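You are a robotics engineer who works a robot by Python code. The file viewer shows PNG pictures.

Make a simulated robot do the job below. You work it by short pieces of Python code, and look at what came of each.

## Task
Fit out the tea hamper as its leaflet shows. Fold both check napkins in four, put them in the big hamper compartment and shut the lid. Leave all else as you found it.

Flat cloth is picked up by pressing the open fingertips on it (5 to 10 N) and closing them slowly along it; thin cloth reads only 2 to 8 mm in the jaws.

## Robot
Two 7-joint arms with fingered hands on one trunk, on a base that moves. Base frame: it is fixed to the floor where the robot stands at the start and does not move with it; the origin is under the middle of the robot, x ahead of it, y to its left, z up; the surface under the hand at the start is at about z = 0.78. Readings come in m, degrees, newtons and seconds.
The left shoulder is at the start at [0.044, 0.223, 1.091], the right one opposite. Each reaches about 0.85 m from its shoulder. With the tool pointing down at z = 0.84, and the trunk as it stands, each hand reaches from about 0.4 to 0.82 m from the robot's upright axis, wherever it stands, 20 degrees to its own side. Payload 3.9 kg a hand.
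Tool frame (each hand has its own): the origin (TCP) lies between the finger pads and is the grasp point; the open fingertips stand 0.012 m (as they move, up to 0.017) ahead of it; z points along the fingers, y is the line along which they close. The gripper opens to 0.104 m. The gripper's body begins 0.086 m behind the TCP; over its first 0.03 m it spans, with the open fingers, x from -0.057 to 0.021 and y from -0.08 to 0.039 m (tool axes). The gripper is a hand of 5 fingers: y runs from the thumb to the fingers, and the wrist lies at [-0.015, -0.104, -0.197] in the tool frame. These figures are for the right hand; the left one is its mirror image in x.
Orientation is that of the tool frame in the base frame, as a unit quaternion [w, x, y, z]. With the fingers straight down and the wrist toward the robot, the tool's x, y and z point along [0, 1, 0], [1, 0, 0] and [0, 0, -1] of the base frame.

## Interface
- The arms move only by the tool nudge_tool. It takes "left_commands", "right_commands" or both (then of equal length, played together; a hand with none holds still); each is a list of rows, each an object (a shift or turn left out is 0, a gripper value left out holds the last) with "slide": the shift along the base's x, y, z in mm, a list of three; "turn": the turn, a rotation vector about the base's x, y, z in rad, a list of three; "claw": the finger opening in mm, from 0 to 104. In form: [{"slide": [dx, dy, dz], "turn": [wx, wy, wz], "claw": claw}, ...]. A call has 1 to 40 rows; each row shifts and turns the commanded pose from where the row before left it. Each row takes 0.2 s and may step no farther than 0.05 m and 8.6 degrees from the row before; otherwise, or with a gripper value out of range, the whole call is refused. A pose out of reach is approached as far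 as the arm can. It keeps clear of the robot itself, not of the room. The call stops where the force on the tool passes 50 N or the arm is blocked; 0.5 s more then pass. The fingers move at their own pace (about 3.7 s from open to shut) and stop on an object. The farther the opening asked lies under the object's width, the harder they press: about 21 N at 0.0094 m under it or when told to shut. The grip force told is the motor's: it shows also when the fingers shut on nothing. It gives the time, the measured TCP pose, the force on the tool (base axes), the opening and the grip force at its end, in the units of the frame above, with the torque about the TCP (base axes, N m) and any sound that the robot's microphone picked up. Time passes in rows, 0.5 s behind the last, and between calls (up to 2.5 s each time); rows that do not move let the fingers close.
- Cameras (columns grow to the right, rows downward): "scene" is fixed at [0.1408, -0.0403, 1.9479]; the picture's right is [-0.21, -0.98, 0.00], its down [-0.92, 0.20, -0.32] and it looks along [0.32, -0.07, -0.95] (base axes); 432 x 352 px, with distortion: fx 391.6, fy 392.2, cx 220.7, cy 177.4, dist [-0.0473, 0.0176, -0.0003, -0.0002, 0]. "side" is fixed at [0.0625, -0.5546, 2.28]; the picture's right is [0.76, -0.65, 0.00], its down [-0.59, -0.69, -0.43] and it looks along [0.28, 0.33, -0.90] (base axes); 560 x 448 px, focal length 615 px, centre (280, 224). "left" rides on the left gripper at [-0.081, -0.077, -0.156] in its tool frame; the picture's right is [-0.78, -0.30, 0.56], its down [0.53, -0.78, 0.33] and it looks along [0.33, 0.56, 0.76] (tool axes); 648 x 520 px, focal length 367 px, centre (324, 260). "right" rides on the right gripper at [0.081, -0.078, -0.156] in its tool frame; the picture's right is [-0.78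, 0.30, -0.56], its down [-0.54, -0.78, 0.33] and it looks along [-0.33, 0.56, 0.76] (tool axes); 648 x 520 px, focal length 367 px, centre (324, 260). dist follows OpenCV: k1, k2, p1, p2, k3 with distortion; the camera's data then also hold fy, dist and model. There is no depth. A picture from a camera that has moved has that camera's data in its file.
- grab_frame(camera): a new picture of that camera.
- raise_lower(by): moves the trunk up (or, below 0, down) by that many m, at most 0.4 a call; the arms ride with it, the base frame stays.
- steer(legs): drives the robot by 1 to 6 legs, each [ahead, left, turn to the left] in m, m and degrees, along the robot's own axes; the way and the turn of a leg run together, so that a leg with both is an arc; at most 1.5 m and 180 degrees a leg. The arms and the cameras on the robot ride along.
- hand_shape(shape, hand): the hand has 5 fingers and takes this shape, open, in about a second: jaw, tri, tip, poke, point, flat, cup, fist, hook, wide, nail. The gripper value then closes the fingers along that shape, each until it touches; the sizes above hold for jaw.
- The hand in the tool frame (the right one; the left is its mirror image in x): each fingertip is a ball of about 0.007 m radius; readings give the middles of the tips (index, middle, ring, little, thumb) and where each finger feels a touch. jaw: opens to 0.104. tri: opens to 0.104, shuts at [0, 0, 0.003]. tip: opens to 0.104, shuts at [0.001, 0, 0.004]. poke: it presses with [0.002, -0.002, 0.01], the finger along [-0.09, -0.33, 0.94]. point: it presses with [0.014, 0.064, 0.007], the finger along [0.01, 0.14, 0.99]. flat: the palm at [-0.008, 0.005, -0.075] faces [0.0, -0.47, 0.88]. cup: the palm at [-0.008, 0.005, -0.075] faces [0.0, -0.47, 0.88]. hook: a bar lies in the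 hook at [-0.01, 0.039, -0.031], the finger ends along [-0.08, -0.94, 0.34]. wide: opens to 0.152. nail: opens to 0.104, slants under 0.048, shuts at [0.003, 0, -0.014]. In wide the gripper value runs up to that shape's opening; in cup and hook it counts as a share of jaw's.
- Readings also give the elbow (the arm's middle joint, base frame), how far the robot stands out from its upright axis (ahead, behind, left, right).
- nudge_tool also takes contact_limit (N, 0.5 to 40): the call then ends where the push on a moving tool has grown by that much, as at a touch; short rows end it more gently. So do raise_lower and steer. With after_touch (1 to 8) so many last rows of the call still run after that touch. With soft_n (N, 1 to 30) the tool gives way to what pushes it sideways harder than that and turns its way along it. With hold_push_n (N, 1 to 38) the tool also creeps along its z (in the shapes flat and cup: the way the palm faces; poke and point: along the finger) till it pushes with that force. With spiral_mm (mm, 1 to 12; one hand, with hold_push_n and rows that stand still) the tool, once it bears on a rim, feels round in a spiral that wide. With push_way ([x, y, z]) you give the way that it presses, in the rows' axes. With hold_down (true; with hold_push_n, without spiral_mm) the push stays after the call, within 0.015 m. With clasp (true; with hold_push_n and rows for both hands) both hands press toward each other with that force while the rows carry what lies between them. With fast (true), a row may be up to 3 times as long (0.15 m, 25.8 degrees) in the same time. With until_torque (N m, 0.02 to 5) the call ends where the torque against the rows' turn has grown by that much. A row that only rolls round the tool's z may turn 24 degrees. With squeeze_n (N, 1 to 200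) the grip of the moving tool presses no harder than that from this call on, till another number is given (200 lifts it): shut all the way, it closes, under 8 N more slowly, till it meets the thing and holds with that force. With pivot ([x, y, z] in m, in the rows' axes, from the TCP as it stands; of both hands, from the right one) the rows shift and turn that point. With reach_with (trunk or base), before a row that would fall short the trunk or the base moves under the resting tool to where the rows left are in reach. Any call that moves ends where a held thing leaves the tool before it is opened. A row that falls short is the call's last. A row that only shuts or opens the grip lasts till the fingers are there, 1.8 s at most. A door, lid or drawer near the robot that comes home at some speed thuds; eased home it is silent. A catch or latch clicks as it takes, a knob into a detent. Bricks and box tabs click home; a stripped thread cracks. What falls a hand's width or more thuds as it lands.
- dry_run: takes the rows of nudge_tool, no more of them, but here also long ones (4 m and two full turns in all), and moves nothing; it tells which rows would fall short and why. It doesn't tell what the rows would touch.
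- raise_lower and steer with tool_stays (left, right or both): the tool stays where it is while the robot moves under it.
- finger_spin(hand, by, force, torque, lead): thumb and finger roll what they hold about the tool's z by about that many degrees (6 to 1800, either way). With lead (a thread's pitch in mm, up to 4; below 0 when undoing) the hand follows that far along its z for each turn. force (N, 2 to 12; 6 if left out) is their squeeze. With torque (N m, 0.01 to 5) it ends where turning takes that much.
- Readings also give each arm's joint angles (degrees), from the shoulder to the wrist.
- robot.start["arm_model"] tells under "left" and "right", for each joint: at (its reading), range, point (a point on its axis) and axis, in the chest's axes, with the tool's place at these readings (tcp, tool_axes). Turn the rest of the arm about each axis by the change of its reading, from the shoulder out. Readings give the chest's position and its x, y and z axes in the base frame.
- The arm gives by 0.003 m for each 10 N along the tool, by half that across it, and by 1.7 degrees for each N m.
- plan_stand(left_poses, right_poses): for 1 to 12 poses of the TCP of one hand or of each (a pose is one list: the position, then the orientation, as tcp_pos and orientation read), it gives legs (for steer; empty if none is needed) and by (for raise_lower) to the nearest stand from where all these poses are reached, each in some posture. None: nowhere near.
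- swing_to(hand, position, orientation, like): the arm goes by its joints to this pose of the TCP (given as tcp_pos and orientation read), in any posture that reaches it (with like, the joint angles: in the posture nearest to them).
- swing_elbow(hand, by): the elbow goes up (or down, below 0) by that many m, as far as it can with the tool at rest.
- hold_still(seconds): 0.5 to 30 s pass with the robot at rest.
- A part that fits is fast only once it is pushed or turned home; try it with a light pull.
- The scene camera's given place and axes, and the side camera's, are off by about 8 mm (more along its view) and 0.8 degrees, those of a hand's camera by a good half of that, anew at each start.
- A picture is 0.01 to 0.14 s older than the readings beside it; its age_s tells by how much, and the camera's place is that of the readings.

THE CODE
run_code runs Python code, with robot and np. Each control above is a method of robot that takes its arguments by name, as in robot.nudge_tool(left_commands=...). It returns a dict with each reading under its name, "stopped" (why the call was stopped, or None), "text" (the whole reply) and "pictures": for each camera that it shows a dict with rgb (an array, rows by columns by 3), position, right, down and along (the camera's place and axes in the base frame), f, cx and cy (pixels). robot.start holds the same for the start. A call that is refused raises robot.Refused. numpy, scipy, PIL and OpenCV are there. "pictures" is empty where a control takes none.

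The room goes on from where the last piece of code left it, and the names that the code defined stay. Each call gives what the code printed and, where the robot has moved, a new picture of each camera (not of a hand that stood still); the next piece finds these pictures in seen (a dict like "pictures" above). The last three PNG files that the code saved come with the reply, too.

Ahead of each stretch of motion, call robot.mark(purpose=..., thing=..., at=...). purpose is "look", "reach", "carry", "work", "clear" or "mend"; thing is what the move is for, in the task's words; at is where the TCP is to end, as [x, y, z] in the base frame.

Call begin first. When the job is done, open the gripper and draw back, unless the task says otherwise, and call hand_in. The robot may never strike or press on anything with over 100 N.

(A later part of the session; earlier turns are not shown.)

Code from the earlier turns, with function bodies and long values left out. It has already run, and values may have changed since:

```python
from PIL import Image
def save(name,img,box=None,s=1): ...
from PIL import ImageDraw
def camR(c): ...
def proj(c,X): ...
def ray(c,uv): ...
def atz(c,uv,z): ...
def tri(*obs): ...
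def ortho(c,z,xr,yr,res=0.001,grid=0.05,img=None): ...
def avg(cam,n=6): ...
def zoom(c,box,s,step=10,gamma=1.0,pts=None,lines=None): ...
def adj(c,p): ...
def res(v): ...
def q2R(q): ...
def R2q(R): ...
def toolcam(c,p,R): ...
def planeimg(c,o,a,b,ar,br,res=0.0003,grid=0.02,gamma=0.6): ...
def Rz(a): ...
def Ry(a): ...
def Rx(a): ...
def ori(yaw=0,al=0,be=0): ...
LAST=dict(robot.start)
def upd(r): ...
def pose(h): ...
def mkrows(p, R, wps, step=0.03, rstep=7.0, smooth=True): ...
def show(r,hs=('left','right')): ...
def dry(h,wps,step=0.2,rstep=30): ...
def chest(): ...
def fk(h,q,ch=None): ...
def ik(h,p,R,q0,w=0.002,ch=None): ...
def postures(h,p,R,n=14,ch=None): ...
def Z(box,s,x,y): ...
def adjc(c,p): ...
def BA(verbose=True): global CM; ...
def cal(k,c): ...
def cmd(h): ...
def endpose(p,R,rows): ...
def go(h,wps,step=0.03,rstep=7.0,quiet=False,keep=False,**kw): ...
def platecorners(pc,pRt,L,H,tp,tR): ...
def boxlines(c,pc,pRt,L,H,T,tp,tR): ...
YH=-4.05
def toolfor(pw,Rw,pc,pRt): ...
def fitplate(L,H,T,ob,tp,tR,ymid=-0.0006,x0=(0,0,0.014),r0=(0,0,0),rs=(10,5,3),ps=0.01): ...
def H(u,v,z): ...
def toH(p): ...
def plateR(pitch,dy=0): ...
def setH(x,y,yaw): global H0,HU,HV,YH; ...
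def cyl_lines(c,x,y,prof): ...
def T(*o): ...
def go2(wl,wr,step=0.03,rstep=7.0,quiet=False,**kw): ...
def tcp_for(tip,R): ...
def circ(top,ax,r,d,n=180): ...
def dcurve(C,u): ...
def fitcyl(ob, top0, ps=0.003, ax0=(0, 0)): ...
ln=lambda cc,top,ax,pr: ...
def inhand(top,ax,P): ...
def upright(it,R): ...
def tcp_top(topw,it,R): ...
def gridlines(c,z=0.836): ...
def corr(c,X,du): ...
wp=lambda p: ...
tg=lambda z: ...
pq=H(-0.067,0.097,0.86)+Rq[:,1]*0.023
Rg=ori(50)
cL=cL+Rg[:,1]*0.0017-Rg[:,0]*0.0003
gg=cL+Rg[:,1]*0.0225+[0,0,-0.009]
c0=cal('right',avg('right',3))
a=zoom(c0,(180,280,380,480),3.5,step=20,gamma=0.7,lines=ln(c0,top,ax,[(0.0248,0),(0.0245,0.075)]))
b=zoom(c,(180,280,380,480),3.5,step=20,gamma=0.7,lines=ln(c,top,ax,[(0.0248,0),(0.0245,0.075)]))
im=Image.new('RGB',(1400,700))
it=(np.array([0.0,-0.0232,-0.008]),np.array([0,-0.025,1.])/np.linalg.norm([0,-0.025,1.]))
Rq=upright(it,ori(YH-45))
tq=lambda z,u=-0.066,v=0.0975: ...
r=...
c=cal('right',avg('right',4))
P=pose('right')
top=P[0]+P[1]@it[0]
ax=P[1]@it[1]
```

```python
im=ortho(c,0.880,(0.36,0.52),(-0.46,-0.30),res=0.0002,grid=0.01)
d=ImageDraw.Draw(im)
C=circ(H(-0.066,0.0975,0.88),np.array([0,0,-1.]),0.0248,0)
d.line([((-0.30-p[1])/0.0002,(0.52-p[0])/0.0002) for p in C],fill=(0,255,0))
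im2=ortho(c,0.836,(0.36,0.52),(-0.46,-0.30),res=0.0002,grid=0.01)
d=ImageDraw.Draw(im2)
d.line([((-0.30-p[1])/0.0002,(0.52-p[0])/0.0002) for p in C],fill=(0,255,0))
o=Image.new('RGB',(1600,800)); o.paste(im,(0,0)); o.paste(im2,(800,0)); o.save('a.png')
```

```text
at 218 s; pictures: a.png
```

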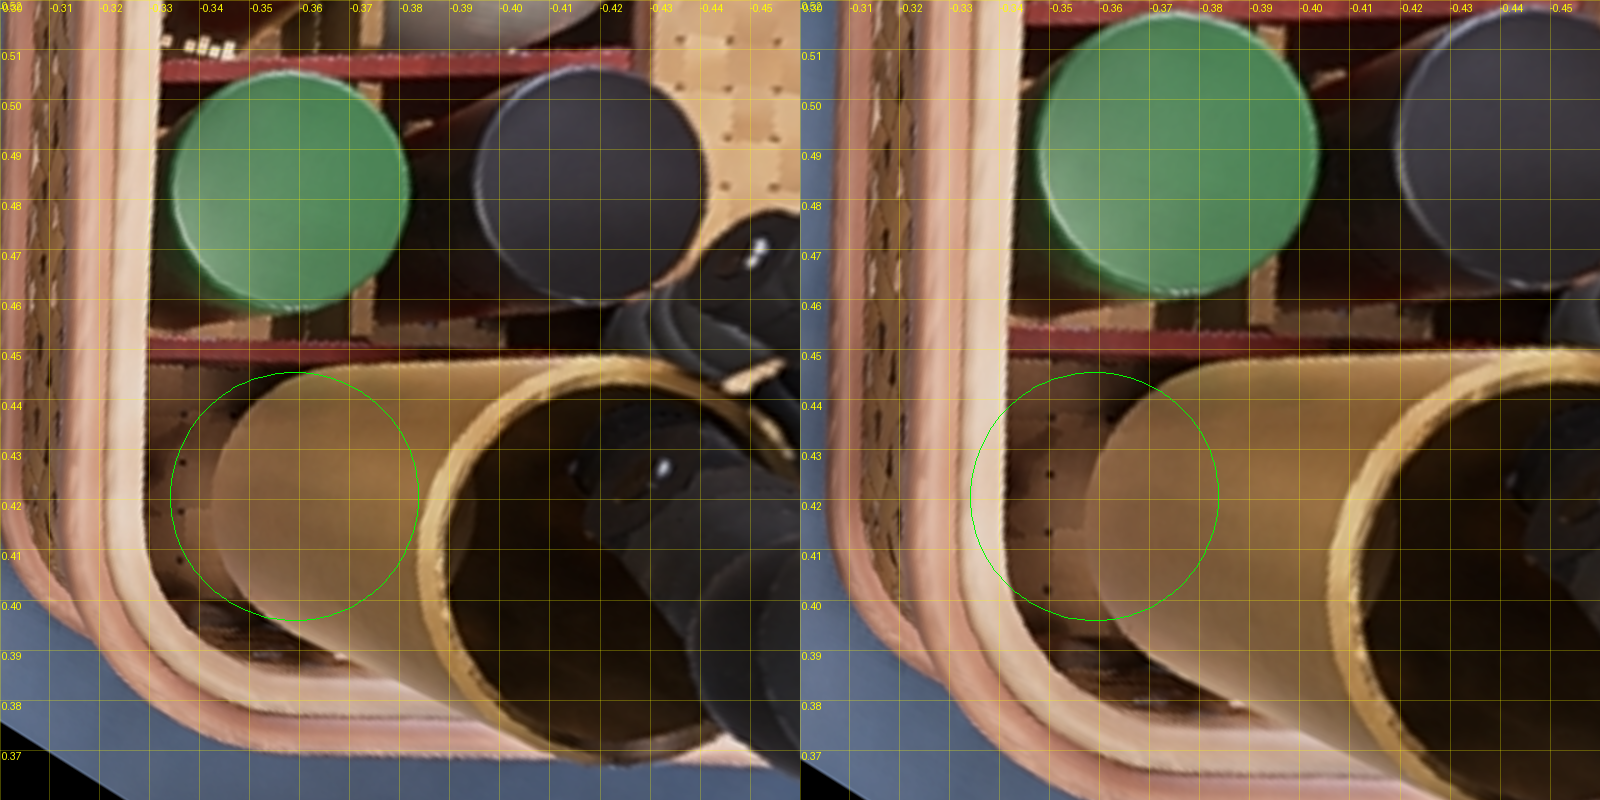

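```python
tq=lambda z,u=-0.0685,v=0.097:tcp_top(H(u,v,z),it,Rq)
r=go('right',[dict(p=tq(0.965),n=1),dict(p=tq(0.925),step=0.02)],quiet=True)
r=go('right',[dict(p=tq(0.872),step=0.02),dict(p=tq(0.857),step=0.004)],contact_limit=3)
P=pose('right'); print(P[0]+P[1]@it[0])
```

```text
t 222.7 stopped: stopped in row 7 (right hand): the force on the tool changed by as much as was asked; the commanded pose now lies on the row's line, as far along as the tool got
right [ 0.4339 -0.3761  0.8548] y [ 0.692 -0.722  0.027] z [ 0.017 -0.021 -1.   ] F [-0.2, -0.4, 0.6] M [0.04, -0.06, 0.04] w 0.0 g 10.0 q [76.8, 74.5, -76.1, 127.3, 44.3, -94.4, 97.2] el [0.145, -0.534, 1.059]
   right_touch : [[0.0081, 0.0001, 0.0038], [-0.0069, -0.0002, 0.003], None, None, [0.0018, -0.0018, 0.0019]]
   right joints allow a turn about the tool's z of : [80.0, -250.0]
   stopped in row 7 (right hand) : the force on the tool changed by as much as was asked; the commanded pose now lies on the row's line, as far along as the tool got
[ 0.4177 -0.3592  0.8622]
at 223 s; pictures: scene, right, side
```

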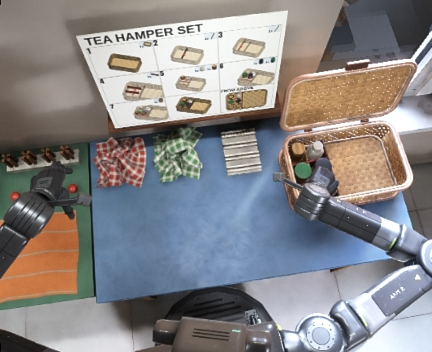

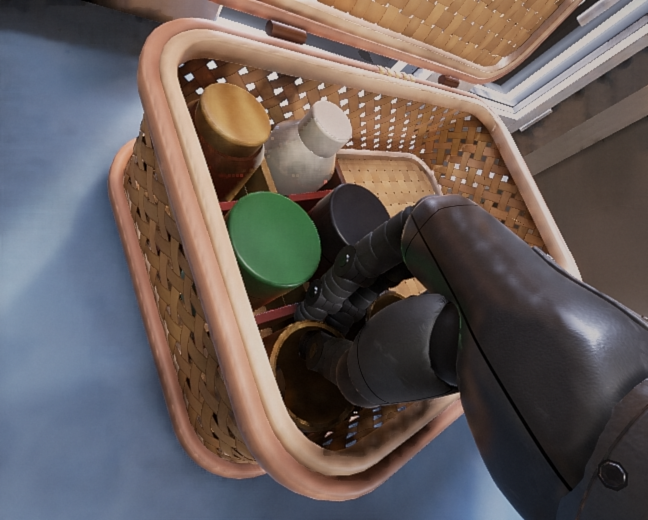

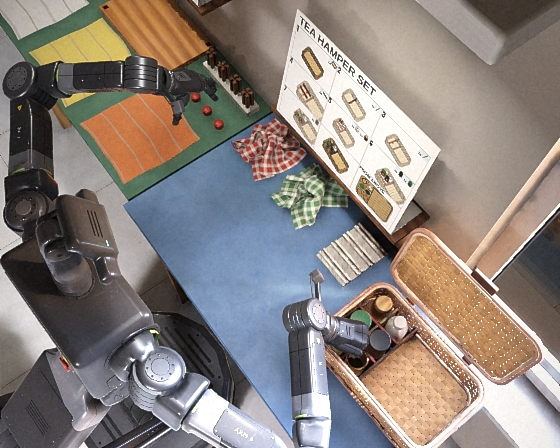

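```python
p0=cmd('right')[0]
robot.mark(purpose='clear',thing='second gold cup',at=[float(x) for x in p0+[0,0,0.065]])
r=go('right',[dict(claw=15,n=1)],quiet=True)
r=go('right',[dict(p=p0+[0,0,0.02],n=2),dict(p=p0+[0,0,0.065],n=2)])
sdA=cal('side',avg('side',10)); scA=cal('scene',avg('scene',10))
zoom(sdA,(220,100,370,250),7,step=10).save('a.png')
zoom(scA,(85,115,215,200),9,step=10).save('b.png')
```

```text
t 225.5 stopped: None
right [ 0.4336 -0.376   0.9203] y [ 0.692 -0.722  0.028] z [ 0.019 -0.02  -1.   ] F [-0.3, -0.3, -0.3] M [0.02, -0.06, 0.01] w 0.0164 g 0.1 q [83.3, 74.3, -69.6, 127.7, 52.6, -101.9, 91.9] el [0.149, -0.533, 1.072]
   right joints allow a turn about the tool's z of : [80.0, -250.0]
at 226 s; pictures: scene, right, side, a.png, b.png
```

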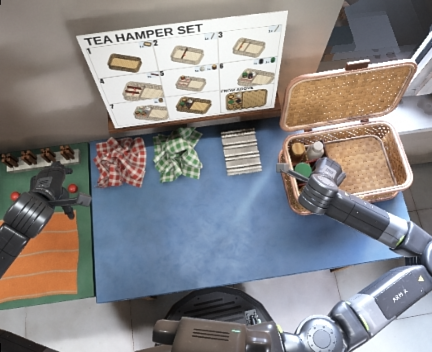

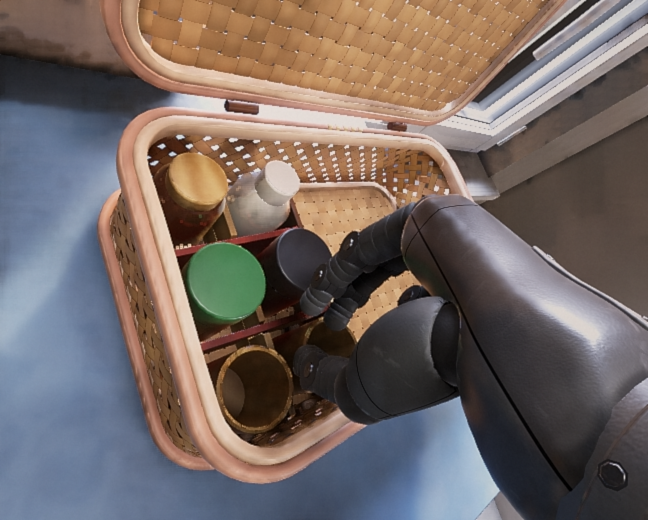

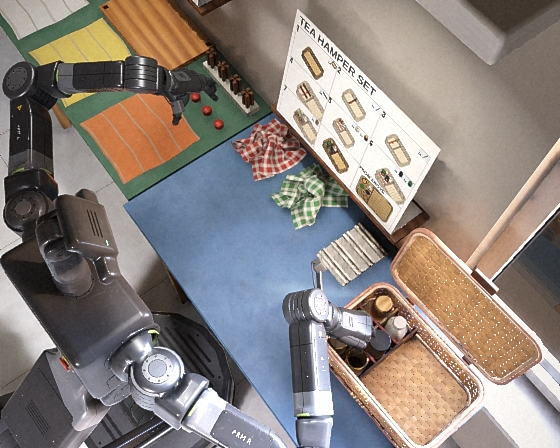

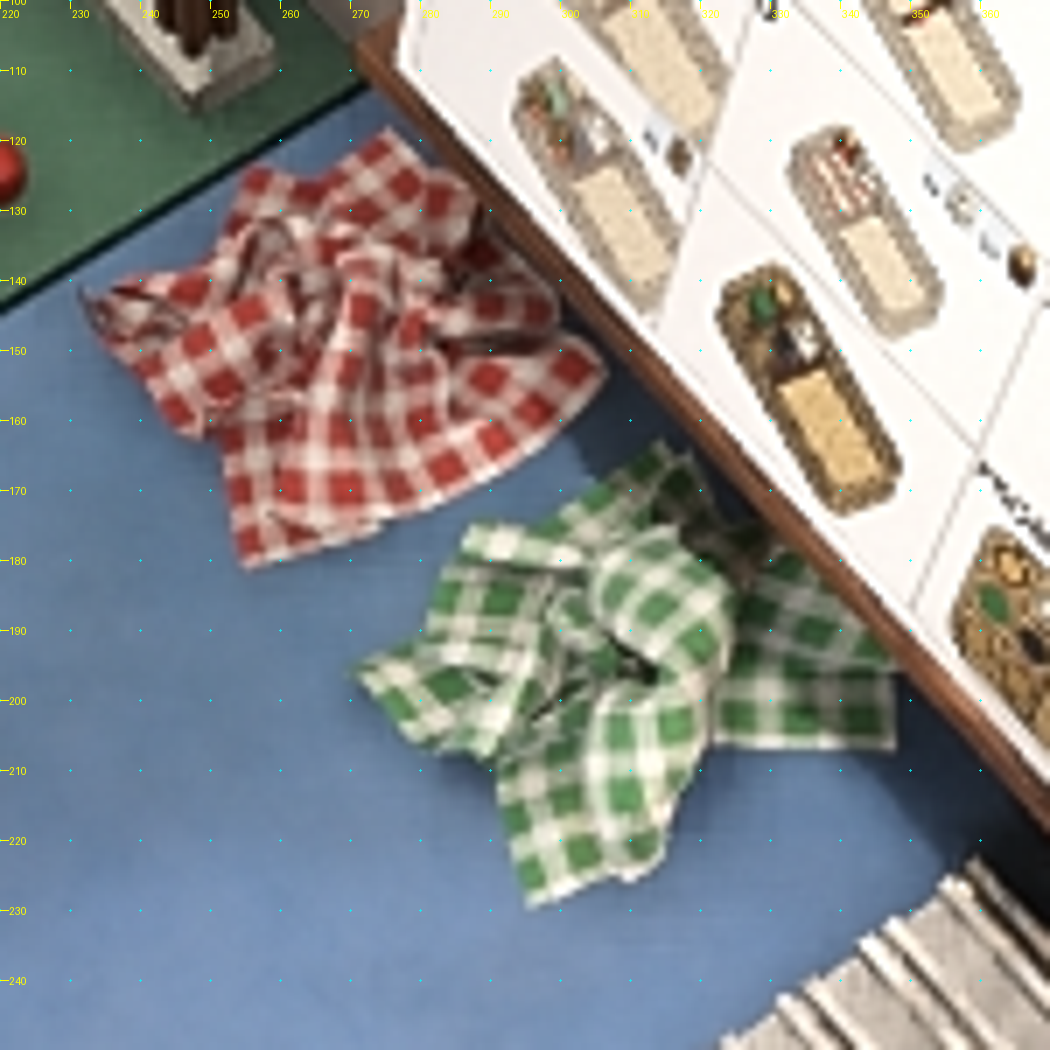

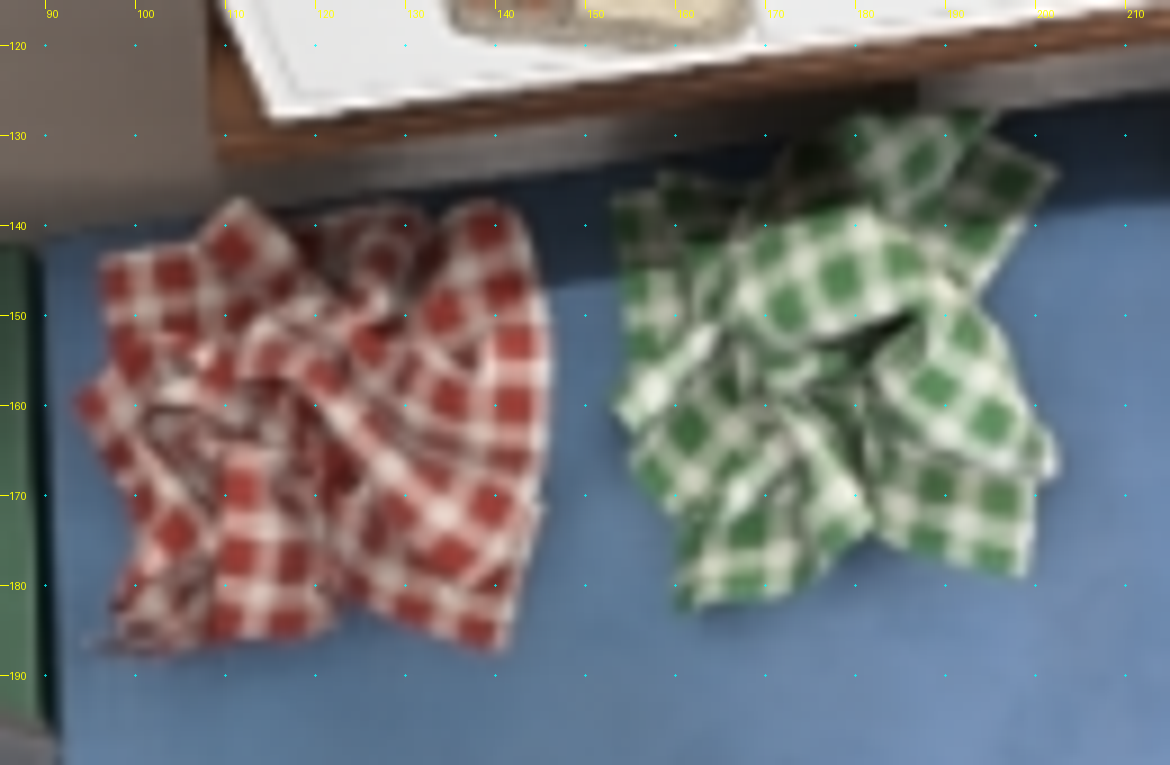

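```python
lA=cal('left',avg('left',6))
print(lA['position'])
xr=(0.50,0.78); yr=(-0.14,0.31)
a=ortho(lA,0.785,xr,yr,res=0.00033,grid=0.05); b=ortho(sdA,0.785,xr,yr,res=0.00033,grid=0.05); cc=ortho(scA,0.785,xr,yr,res=0.00033,grid=0.05)
a.save('a.png'); b.save('b.png'); save('c.png',lA['rgb'],(150,60,648,400),2.6)
```

```text
[0.4297 0.1972 1.1661]
at 226 s; pictures: a.png, b.png, c.png
```

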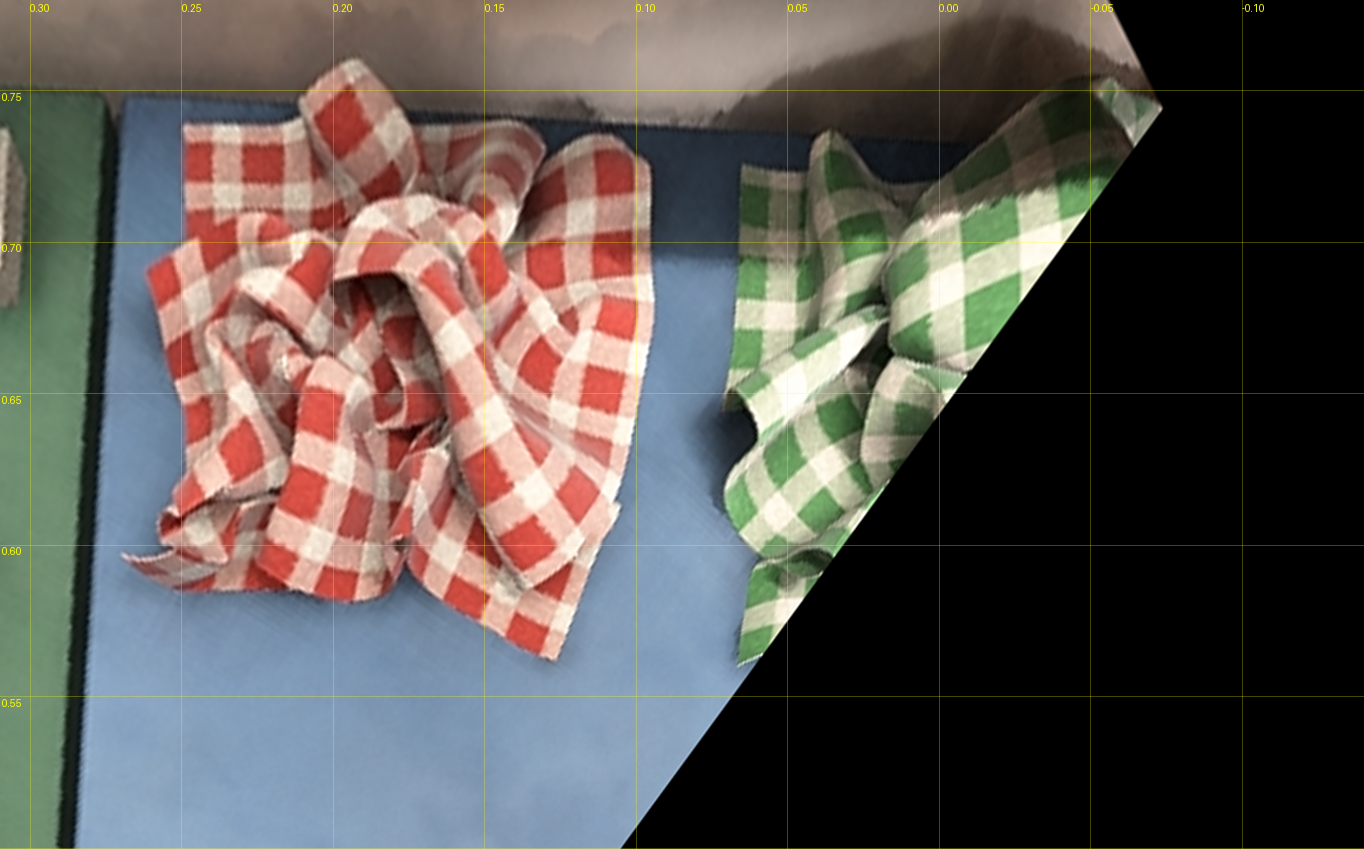

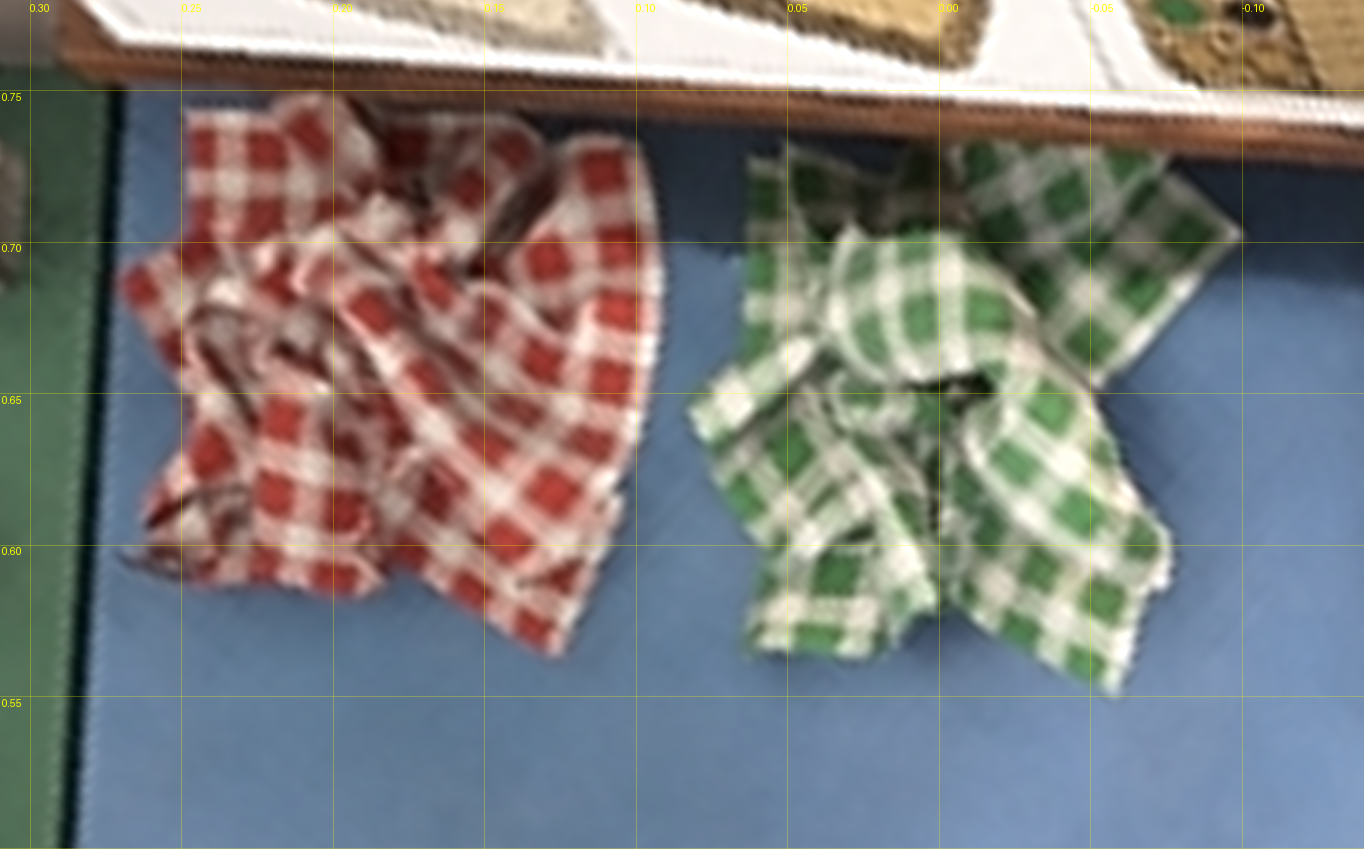

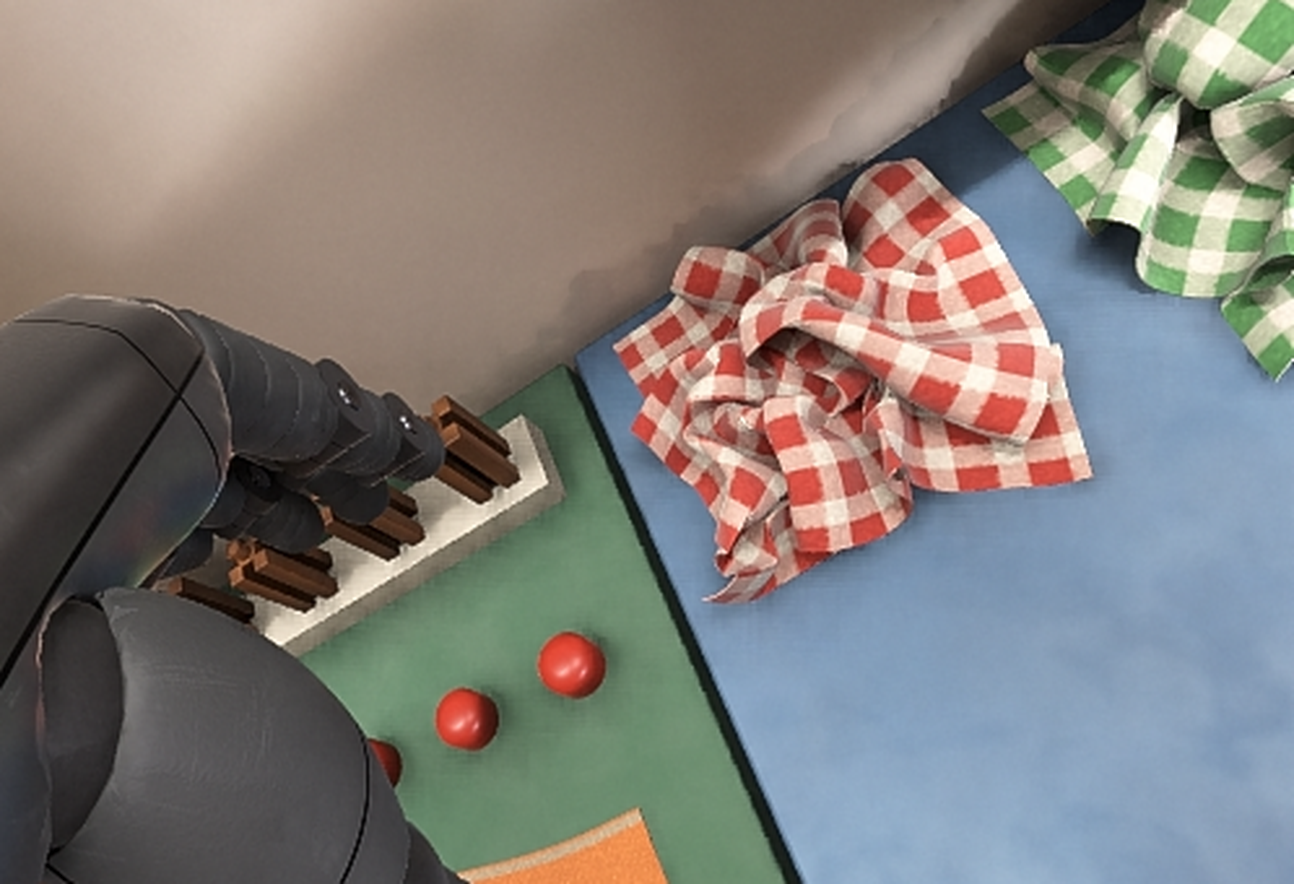

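```python
def dr(h,wps,step=0.2,rstep=30,n=700):
    rows=mkrows(*pose(h),wps,step,rstep)
    r=robot.dry_run(**{h+'_commands':rows}); t=r['text']; print(h,len(rows),t[:t.find(h+' fingertips')][:n]); return r
for h,sg in (('right',1),('left',-1)):
    st=[dict(p=[0.5,-0.2,0.92],R=ori(0)),dict(p=[0.575,-0.05,0.795],R=ori(21))] if sg>0 else [dict(p=[0.56,0.07,0.795],R=ori(-45))]
    for al in (0,30):
        dr(h,st+[dict(p=[0.47,-0.12*sg,0.88],R=ori(45*sg)),dict(p=[0.33,-0.12*sg,1.10],R=Ry(-al)@ori(45*sg)),dict(p=[0.54,-0.12*sg,0.87],R=ori(45*sg)),dict(p=[0.44,-0.12*sg,0.9]),dict(p=[0.31,-0.12*sg,0.795],R=ori(45*sg))])
for j in robot.start['arm_model']['right']['joints'] if 'joints' in robot.start['arm_model']['right'] else [robot.start['arm_model']['right']]: print(j)
```

```text
right 11 right hand would fall short: row 11 (row 11: joint 4 at its end (1 is at the shoulder); short by 0.017 m and 0.0 degrees; the last pose is in reach with the trunk moved by 0.05 m; with reach_with the robot looks for a place from which the rows are in reach)

right 11 right hand would fall short: row 7, 8, 11 (row 7: joint 4 at its end (1 is at the shoulder); short by 0.094 m and 11.0 degrees; the last pose is in reach with the trunk moved by 0.05 m; with reach_with the robot looks for a place from which the rows are in reach)

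left 9 left hand would fall short: row 9 (row 9: joint 4 at its end (1 is at the shoulder); short by 0.019 m and 0.0 degrees; the last pose is in reach with the trunk moved by 0.05 m; with reach_with the robot looks for a place from which the rows are in reach)

left 9 left hand would fall short: row 5, 6, 9 (row 5: joint 4 at its end (1 is at the shoulder); short by 0.095 m and 11.0 degrees; the last pose is in reach with the trunk moved by 0.05 m; with reach_with the robot looks for a place from which the rows are in reach)

{'at': [-6.89, 124.65, 20.79, 126.08, 88.2, -49.67, 58.21], 'range': [[-66.0, 170.0], [-23.0, 147.0], [-147.0, 147.0], [2.0, 144.0], [-164.0, 164.0], [-115.0, 115.0], [-172.0, 172.0]], 'point': [[0.0386, -0.1525, 0.0007], [0.0386, -0.222, 0.0007], [0.0452, -0.3028, 0.0563], [0.0799, -0.4872, 0.1895], [0.1638, -0.4355, 0.1825], [0.3157, -0.3024, 0.1437], [0.3538, -0.3024, 0.104]], 'axis': [[-0.0001, -1.0, 0.001], [-0.9929, 0.0002, 0.1187], [0.0674, -0.8221, 0.5654], [-0.2611, 0.5324, 0.8052], [0.7385, 0.6473, -0.1886], [0.6131, -0.5285, 0.5872], [0.6918, 0.0003, -0.7221]], 'slides': [False, False, False, False, False, False, False], 'tcp': [0.4427, -0.2873, -0.0398], 'tool_axes': [[0.0012, 1.0, 0.0015], [0.993, -0.0014, 0.1179], [0.1179, 0.0014, -0.993]]}
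at 226 s; pictures: scene, side
```

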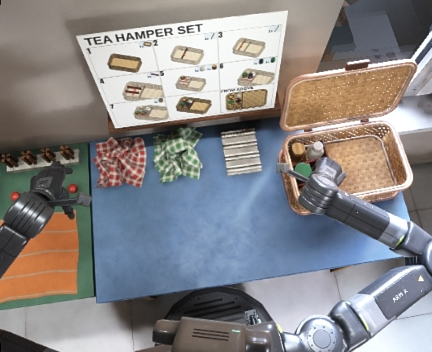

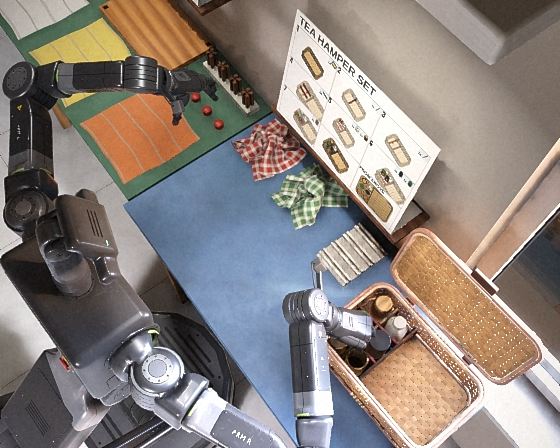

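```python
robot.mark(purpose='reach',thing='green check napkin',at=[0.577,-0.047,0.793])
r=go('right',[dict(p=[0.455,-0.29,0.935],R=ori(-28),claw=28,step=0.035),dict(p=[0.54,-0.10,0.885],R=ori(14),step=0.04),dict(p=[0.570,-0.050,0.84],R=ori(21),step=0.028)])
print(r['text'].split('right_fingertips')[1].split('\n')[0])
c1=cal('right',avg('right',5))
ortho(c1,0.784,(0.50,0.76),(-0.13,0.13),res=0.00025,grid=0.02).save('a.png')
```

```text
t 228.4 stopped: None
right [ 0.5701 -0.0484  0.8399] y [ 0.933  0.36  -0.005] z [-0.003 -0.008 -1.   ] F [-0.3, -0.3, 0.0] M [0.06, -0.04, 0.01] w 0.0299 g 0.0 q [81.5, 28.9, -78.7, 95.6, 50.7, -68.9, 47.4] el [0.33, -0.364, 1.017]
   right joints allow a turn about the tool's z of : [140.0, -120.0]
: [[0.0081, 0.0214, 0.0041], [-0.0081, 0.0208, 0.004], [-0.0256, -0.0074, -0.0561], [-0.0376, -0.0079, -0.0617], [-0.0008, -0.0222, 0.0022]]
at 228 s; pictures: scene, right, side, a.png
```

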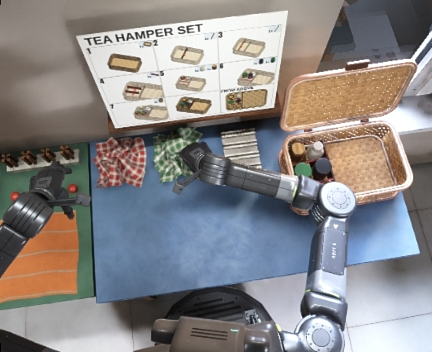

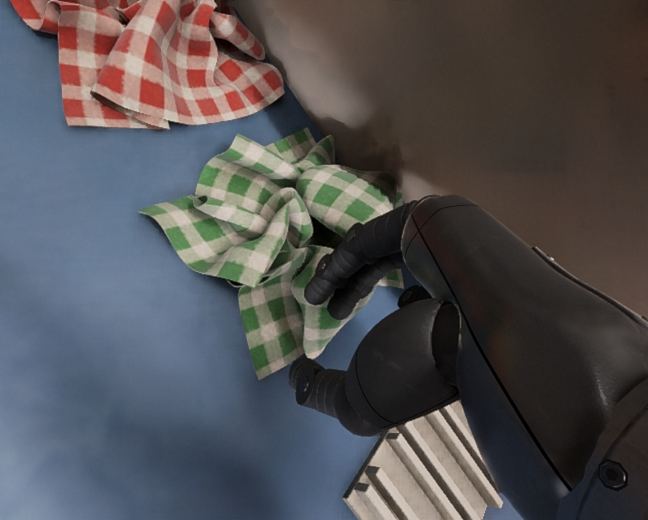

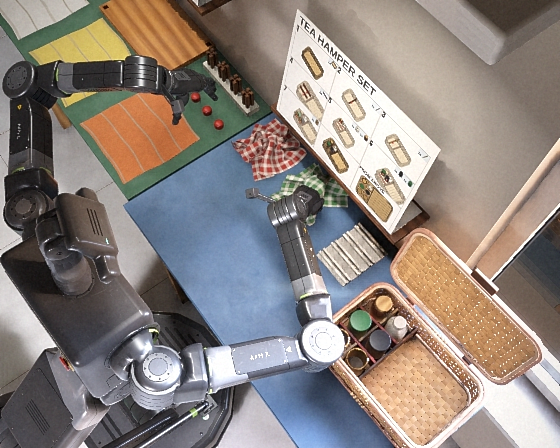

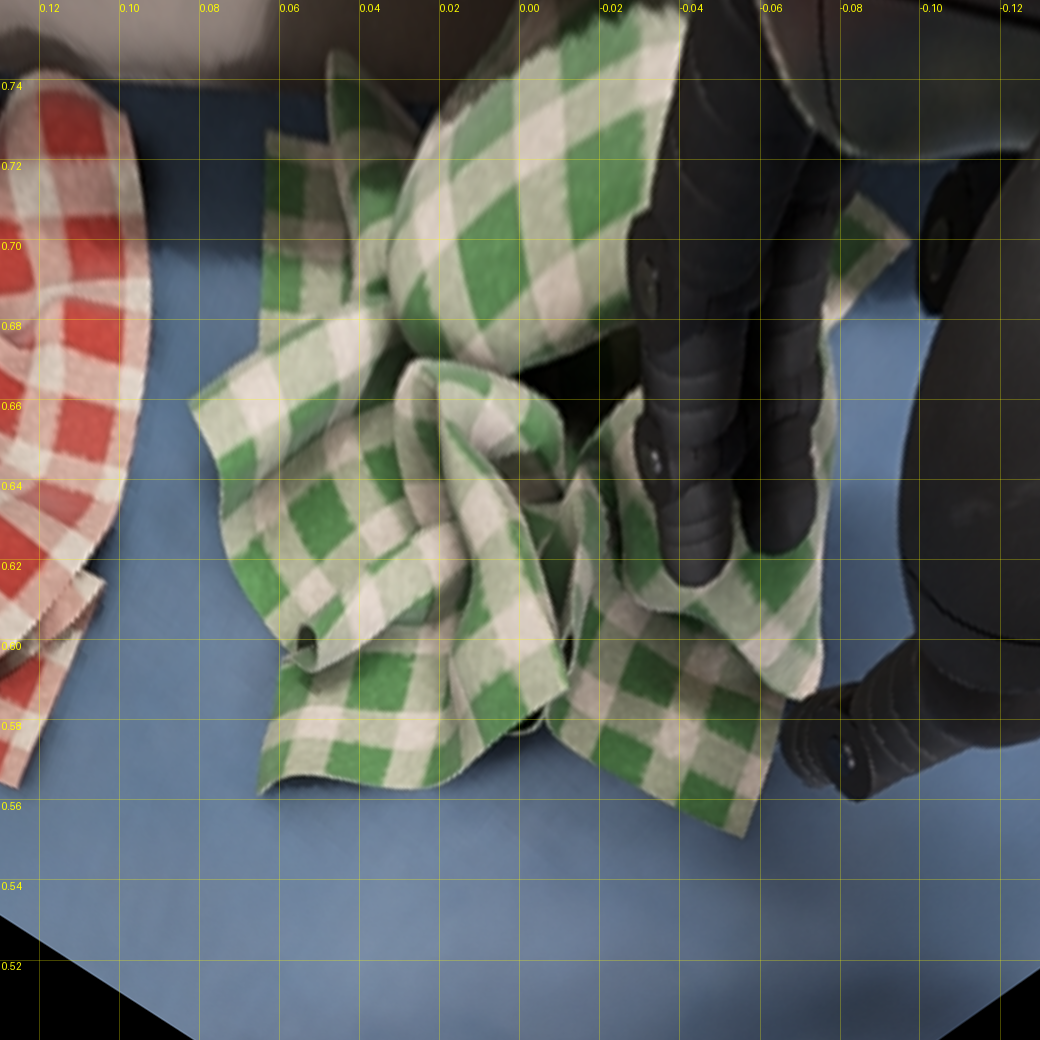

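```python
Rn=ori(28,2.4); g=np.array([0.5722,-0.045,0.793])
r=go('right',[dict(p=g+[-0.004,-0.002,0.012],R=Rn,step=0.02),dict(p=g+[0,0,0.004],n=1),dict(p=g+[0,0,-0.006],step=0.003)],contact_limit=3)
c2=cal('right',avg('right',3)); zoom(c2,(200,220,420,440),4,step=20).save('a.png')
```

```text
t 231.6 stopped: stopped in row 7 (right hand): the force on the tool changed by as much as was asked; the commanded pose now lies on the row's line, as far along as the tool got
right [ 0.5726 -0.043   0.7924] y [0.882 0.469 0.04 ] z [ 0.036  0.018 -0.999] F [-0.2, -0.3, 0.0] M [0.05, -0.03, 0.01] w 0.0268 g 4.7 q [76.0, 29.7, -80.0, 93.5, 47.4, -58.8, 41.0] el [0.32, -0.368, 0.99]
   right joints allow a turn about the tool's z of : [140.0, -110.0]
   stopped in row 7 (right hand) : the force on the tool changed by as much as was asked; the commanded pose now lies on the row's line, as far along as the tool got
at 232 s; pictures: scene, right, side, a.png
```

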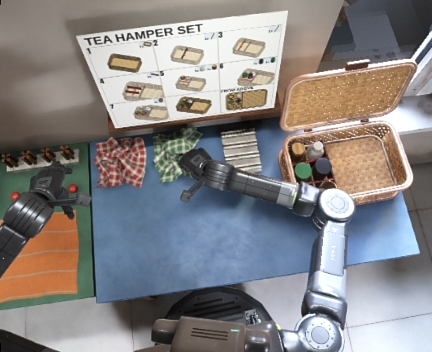

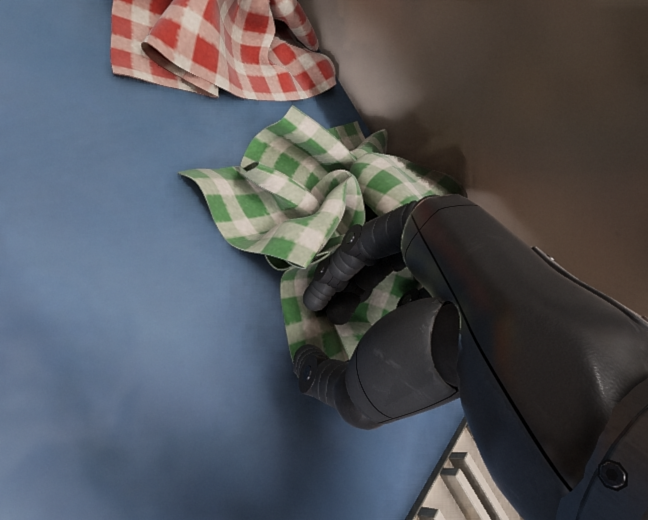

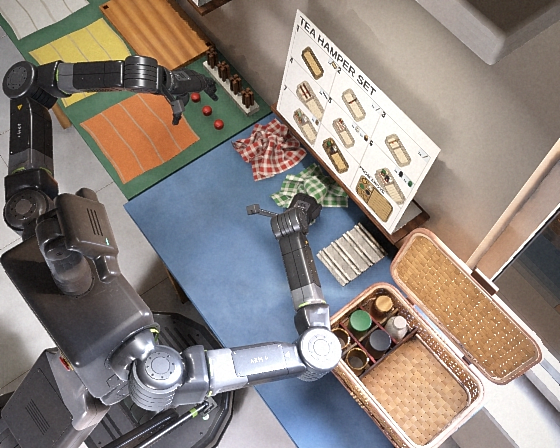

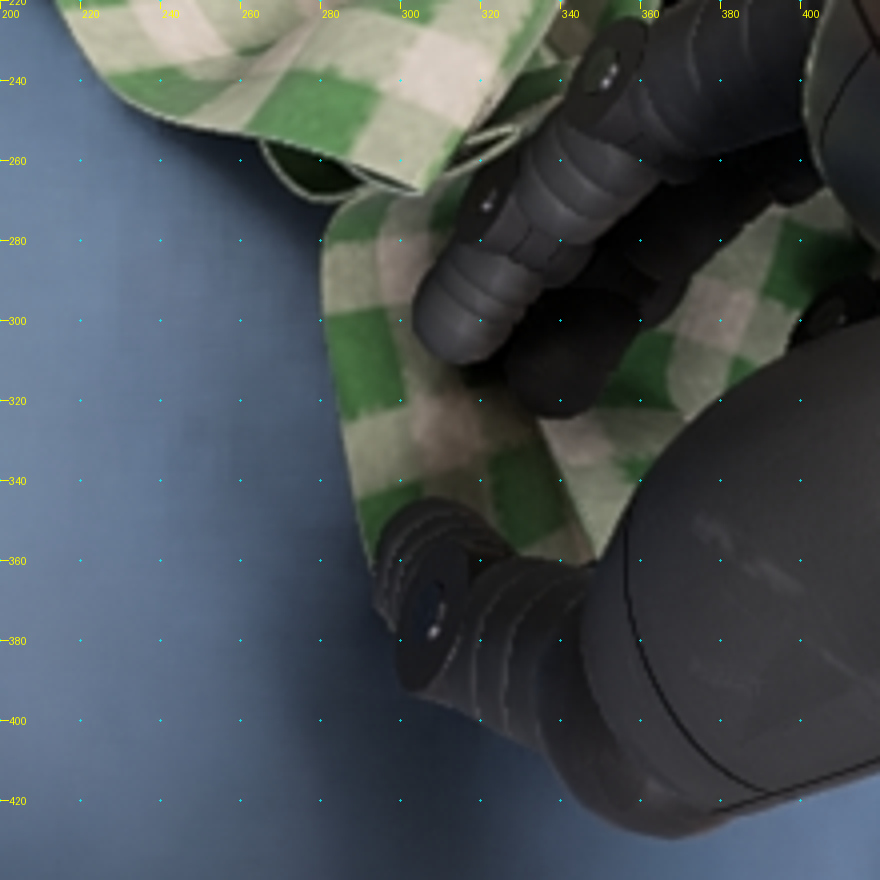

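```python
P=pose('right'); ft=np.array(LAST['right_fingertips']); W=P[0]+ft@P[1].T; print(ft,W, LAST.get('right_touch'))
im=ortho(c2,0.784,(0.53,0.63),(-0.09,0.01),res=0.0001,grid=0.01)
im=Image.fromarray((255*(np.array(im)/255.)**0.6).astype(np.uint8)); d=ImageDraw.Draw(im)
for w in W[[0,1,4]]:
    X,Y=(0.01-w[1])/0.0001,(0.63-w[0])/0.0001; d.ellipse([X-8,Y-8,X+8,Y+8],outline=(255,0,255))
im.save('a.png')
```

```text
[[ 0.008   0.0171  0.0033]
 [-0.0078  0.0171  0.0038]
 [-0.0249 -0.0085 -0.0595]
 [-0.0362 -0.0082 -0.0648]
 [-0.0001 -0.0163  0.0008]] [[ 0.5841 -0.0279  0.7898]
 [ 0.5915 -0.0418  0.7893]
 [ 0.5746 -0.07    0.8515]
 [ 0.58   -0.08    0.8569]
 [ 0.5583 -0.0507  0.7909]] [[0.0081, 0.0001, 0.0038], [-0.0069, -0.0002, 0.003], None, None, [0.0018, -0.0018, 0.0019]]
at 232 s; pictures: a.png
```

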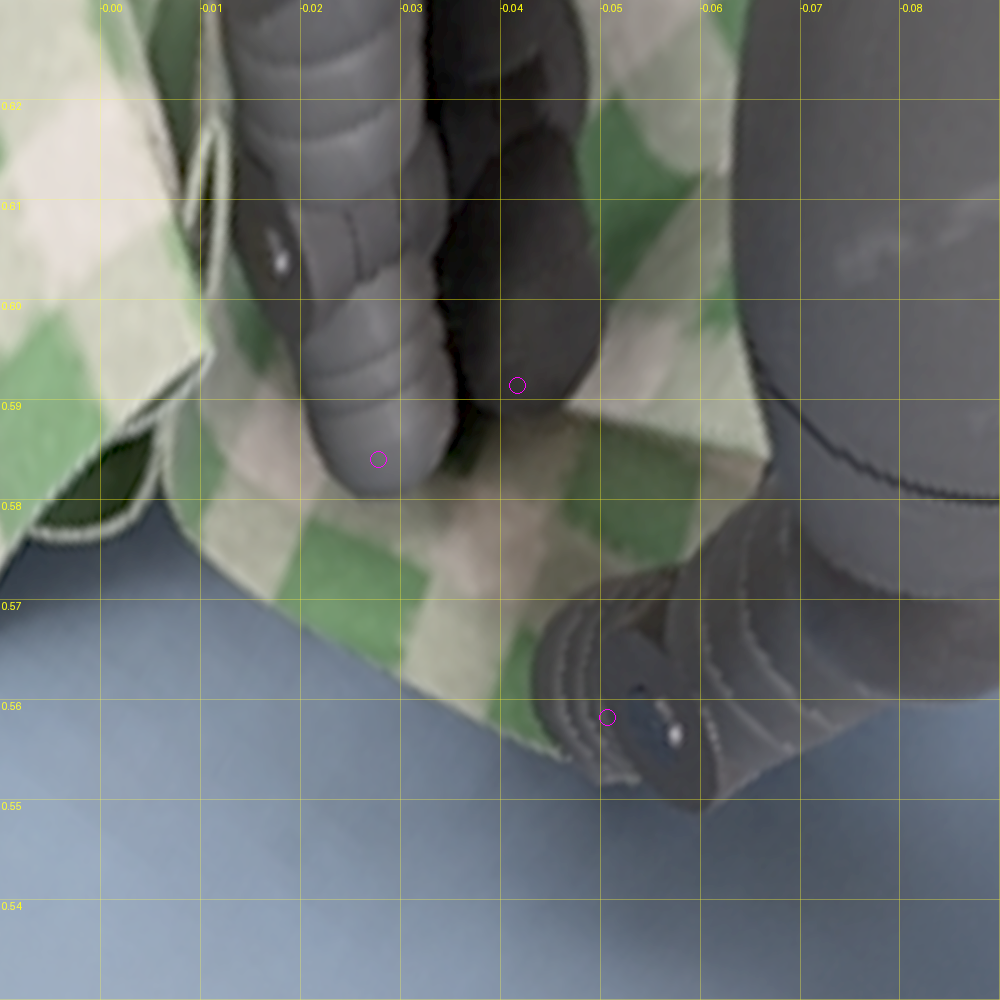

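```python
robot.mark(purpose='work',thing='green check napkin',at=[0.5726,-0.043,0.792])
r=go('right',[dict(n=4),dict(claw=0,n=1),dict(n=5)],hold_push_n=6,squeeze_n=16)
print(r['text'].split('right_fingertips')[1].split('\n')[0])
c2=cal('right',avg('right',3)); zoom(c2,(200,220,420,440),4,step=20,gamma=0.7).save('a.png')
```

```text
t 235.5 stopped: None
right [ 0.5731 -0.0424  0.7927] y [0.882 0.469 0.045] z [ 0.04   0.02  -0.999] F [0.0, 0.9, 6.1] M [0.05, -0.03, -0.01] w 0.0 g 15.9 q [75.8, 29.6, -79.8, 93.3, 47.2, -58.4, 40.9] el [0.32, -0.368, 0.989]
   left_mean force : [-0.53, -0.2, 0.88]
   right_mean force : [-0.8, -0.19, 5.59]
   right joints allow a turn about the tool's z of : [140.0, -110.0]
: [[0.0022, 0.0043, 0.0041], [-0.0104, -0.001, 0.0041], [-0.0248, -0.0049, -0.0646], [-0.0373, -0.006, -0.0705], [-0.0018, -0.0026, 0.0041]]
at 236 s; pictures: scene, right, side, a.png
```

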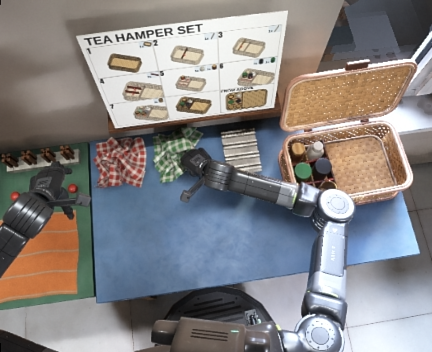

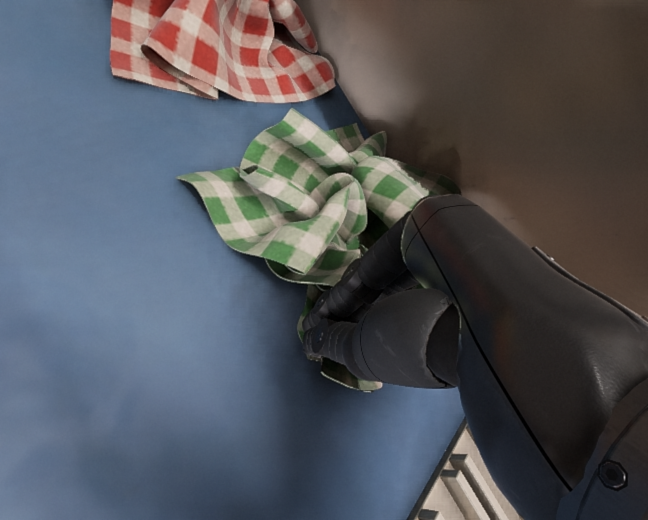

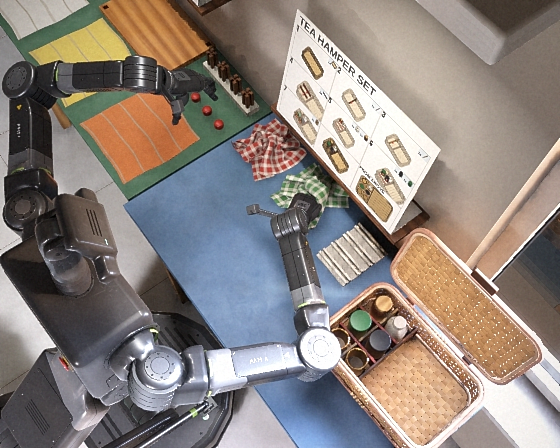

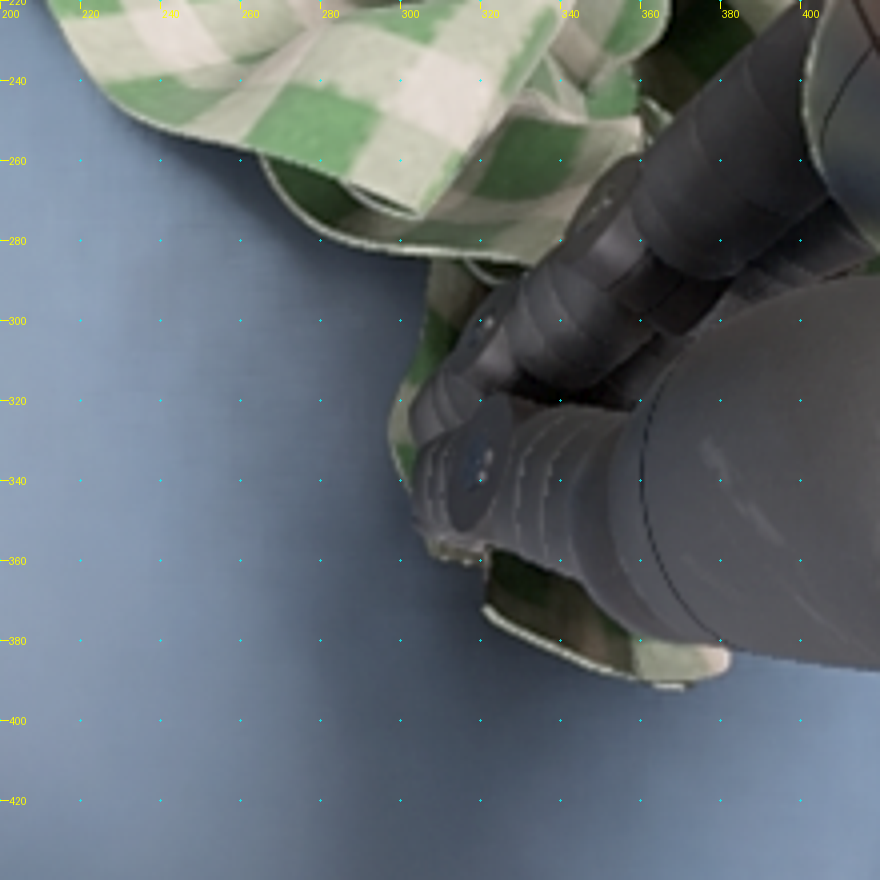

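```python
p0=cmd('right')[0]
r=go('right',[dict(p=p0+[0,0,0.012],n=2),dict(p=[0.555,-0.062,0.825],R=ori(32),n=2),dict(p=[0.525,-0.095,0.835],R=ori(40),n=3)])
print(r['text'].split('right_fingertips')[1].split('\n')[0])
c2=cal('right',avg('right',3)); zoom(c2,(150,120,450,440),3,step=20,gamma=0.8).save('a.png')
```

```text
t 238.0 stopped: None
right [ 0.5249 -0.0974  0.8308] y [ 0.767  0.642 -0.006] z [-0.007 -0.001 -1.   ] F [-0.1, -0.6, 0.0] M [0.08, 0.0, 0.02] w 0.0 g 15.9 q [78.5, 42.3, -77.3, 104.4, 63.4, -59.3, 23.7] el [0.288, -0.429, 1.016]
   right joints allow a turn about the tool's z of : [160.0, -170.0]
: [[0.0022, 0.0043, 0.0041], [-0.0104, -0.001, 0.0041], [-0.0248, -0.0049, -0.0646], [-0.0373, -0.006, -0.0705], [-0.0018, -0.0026, 0.0041]]
at 238 s; pictures: scene, right, side, a.png
```

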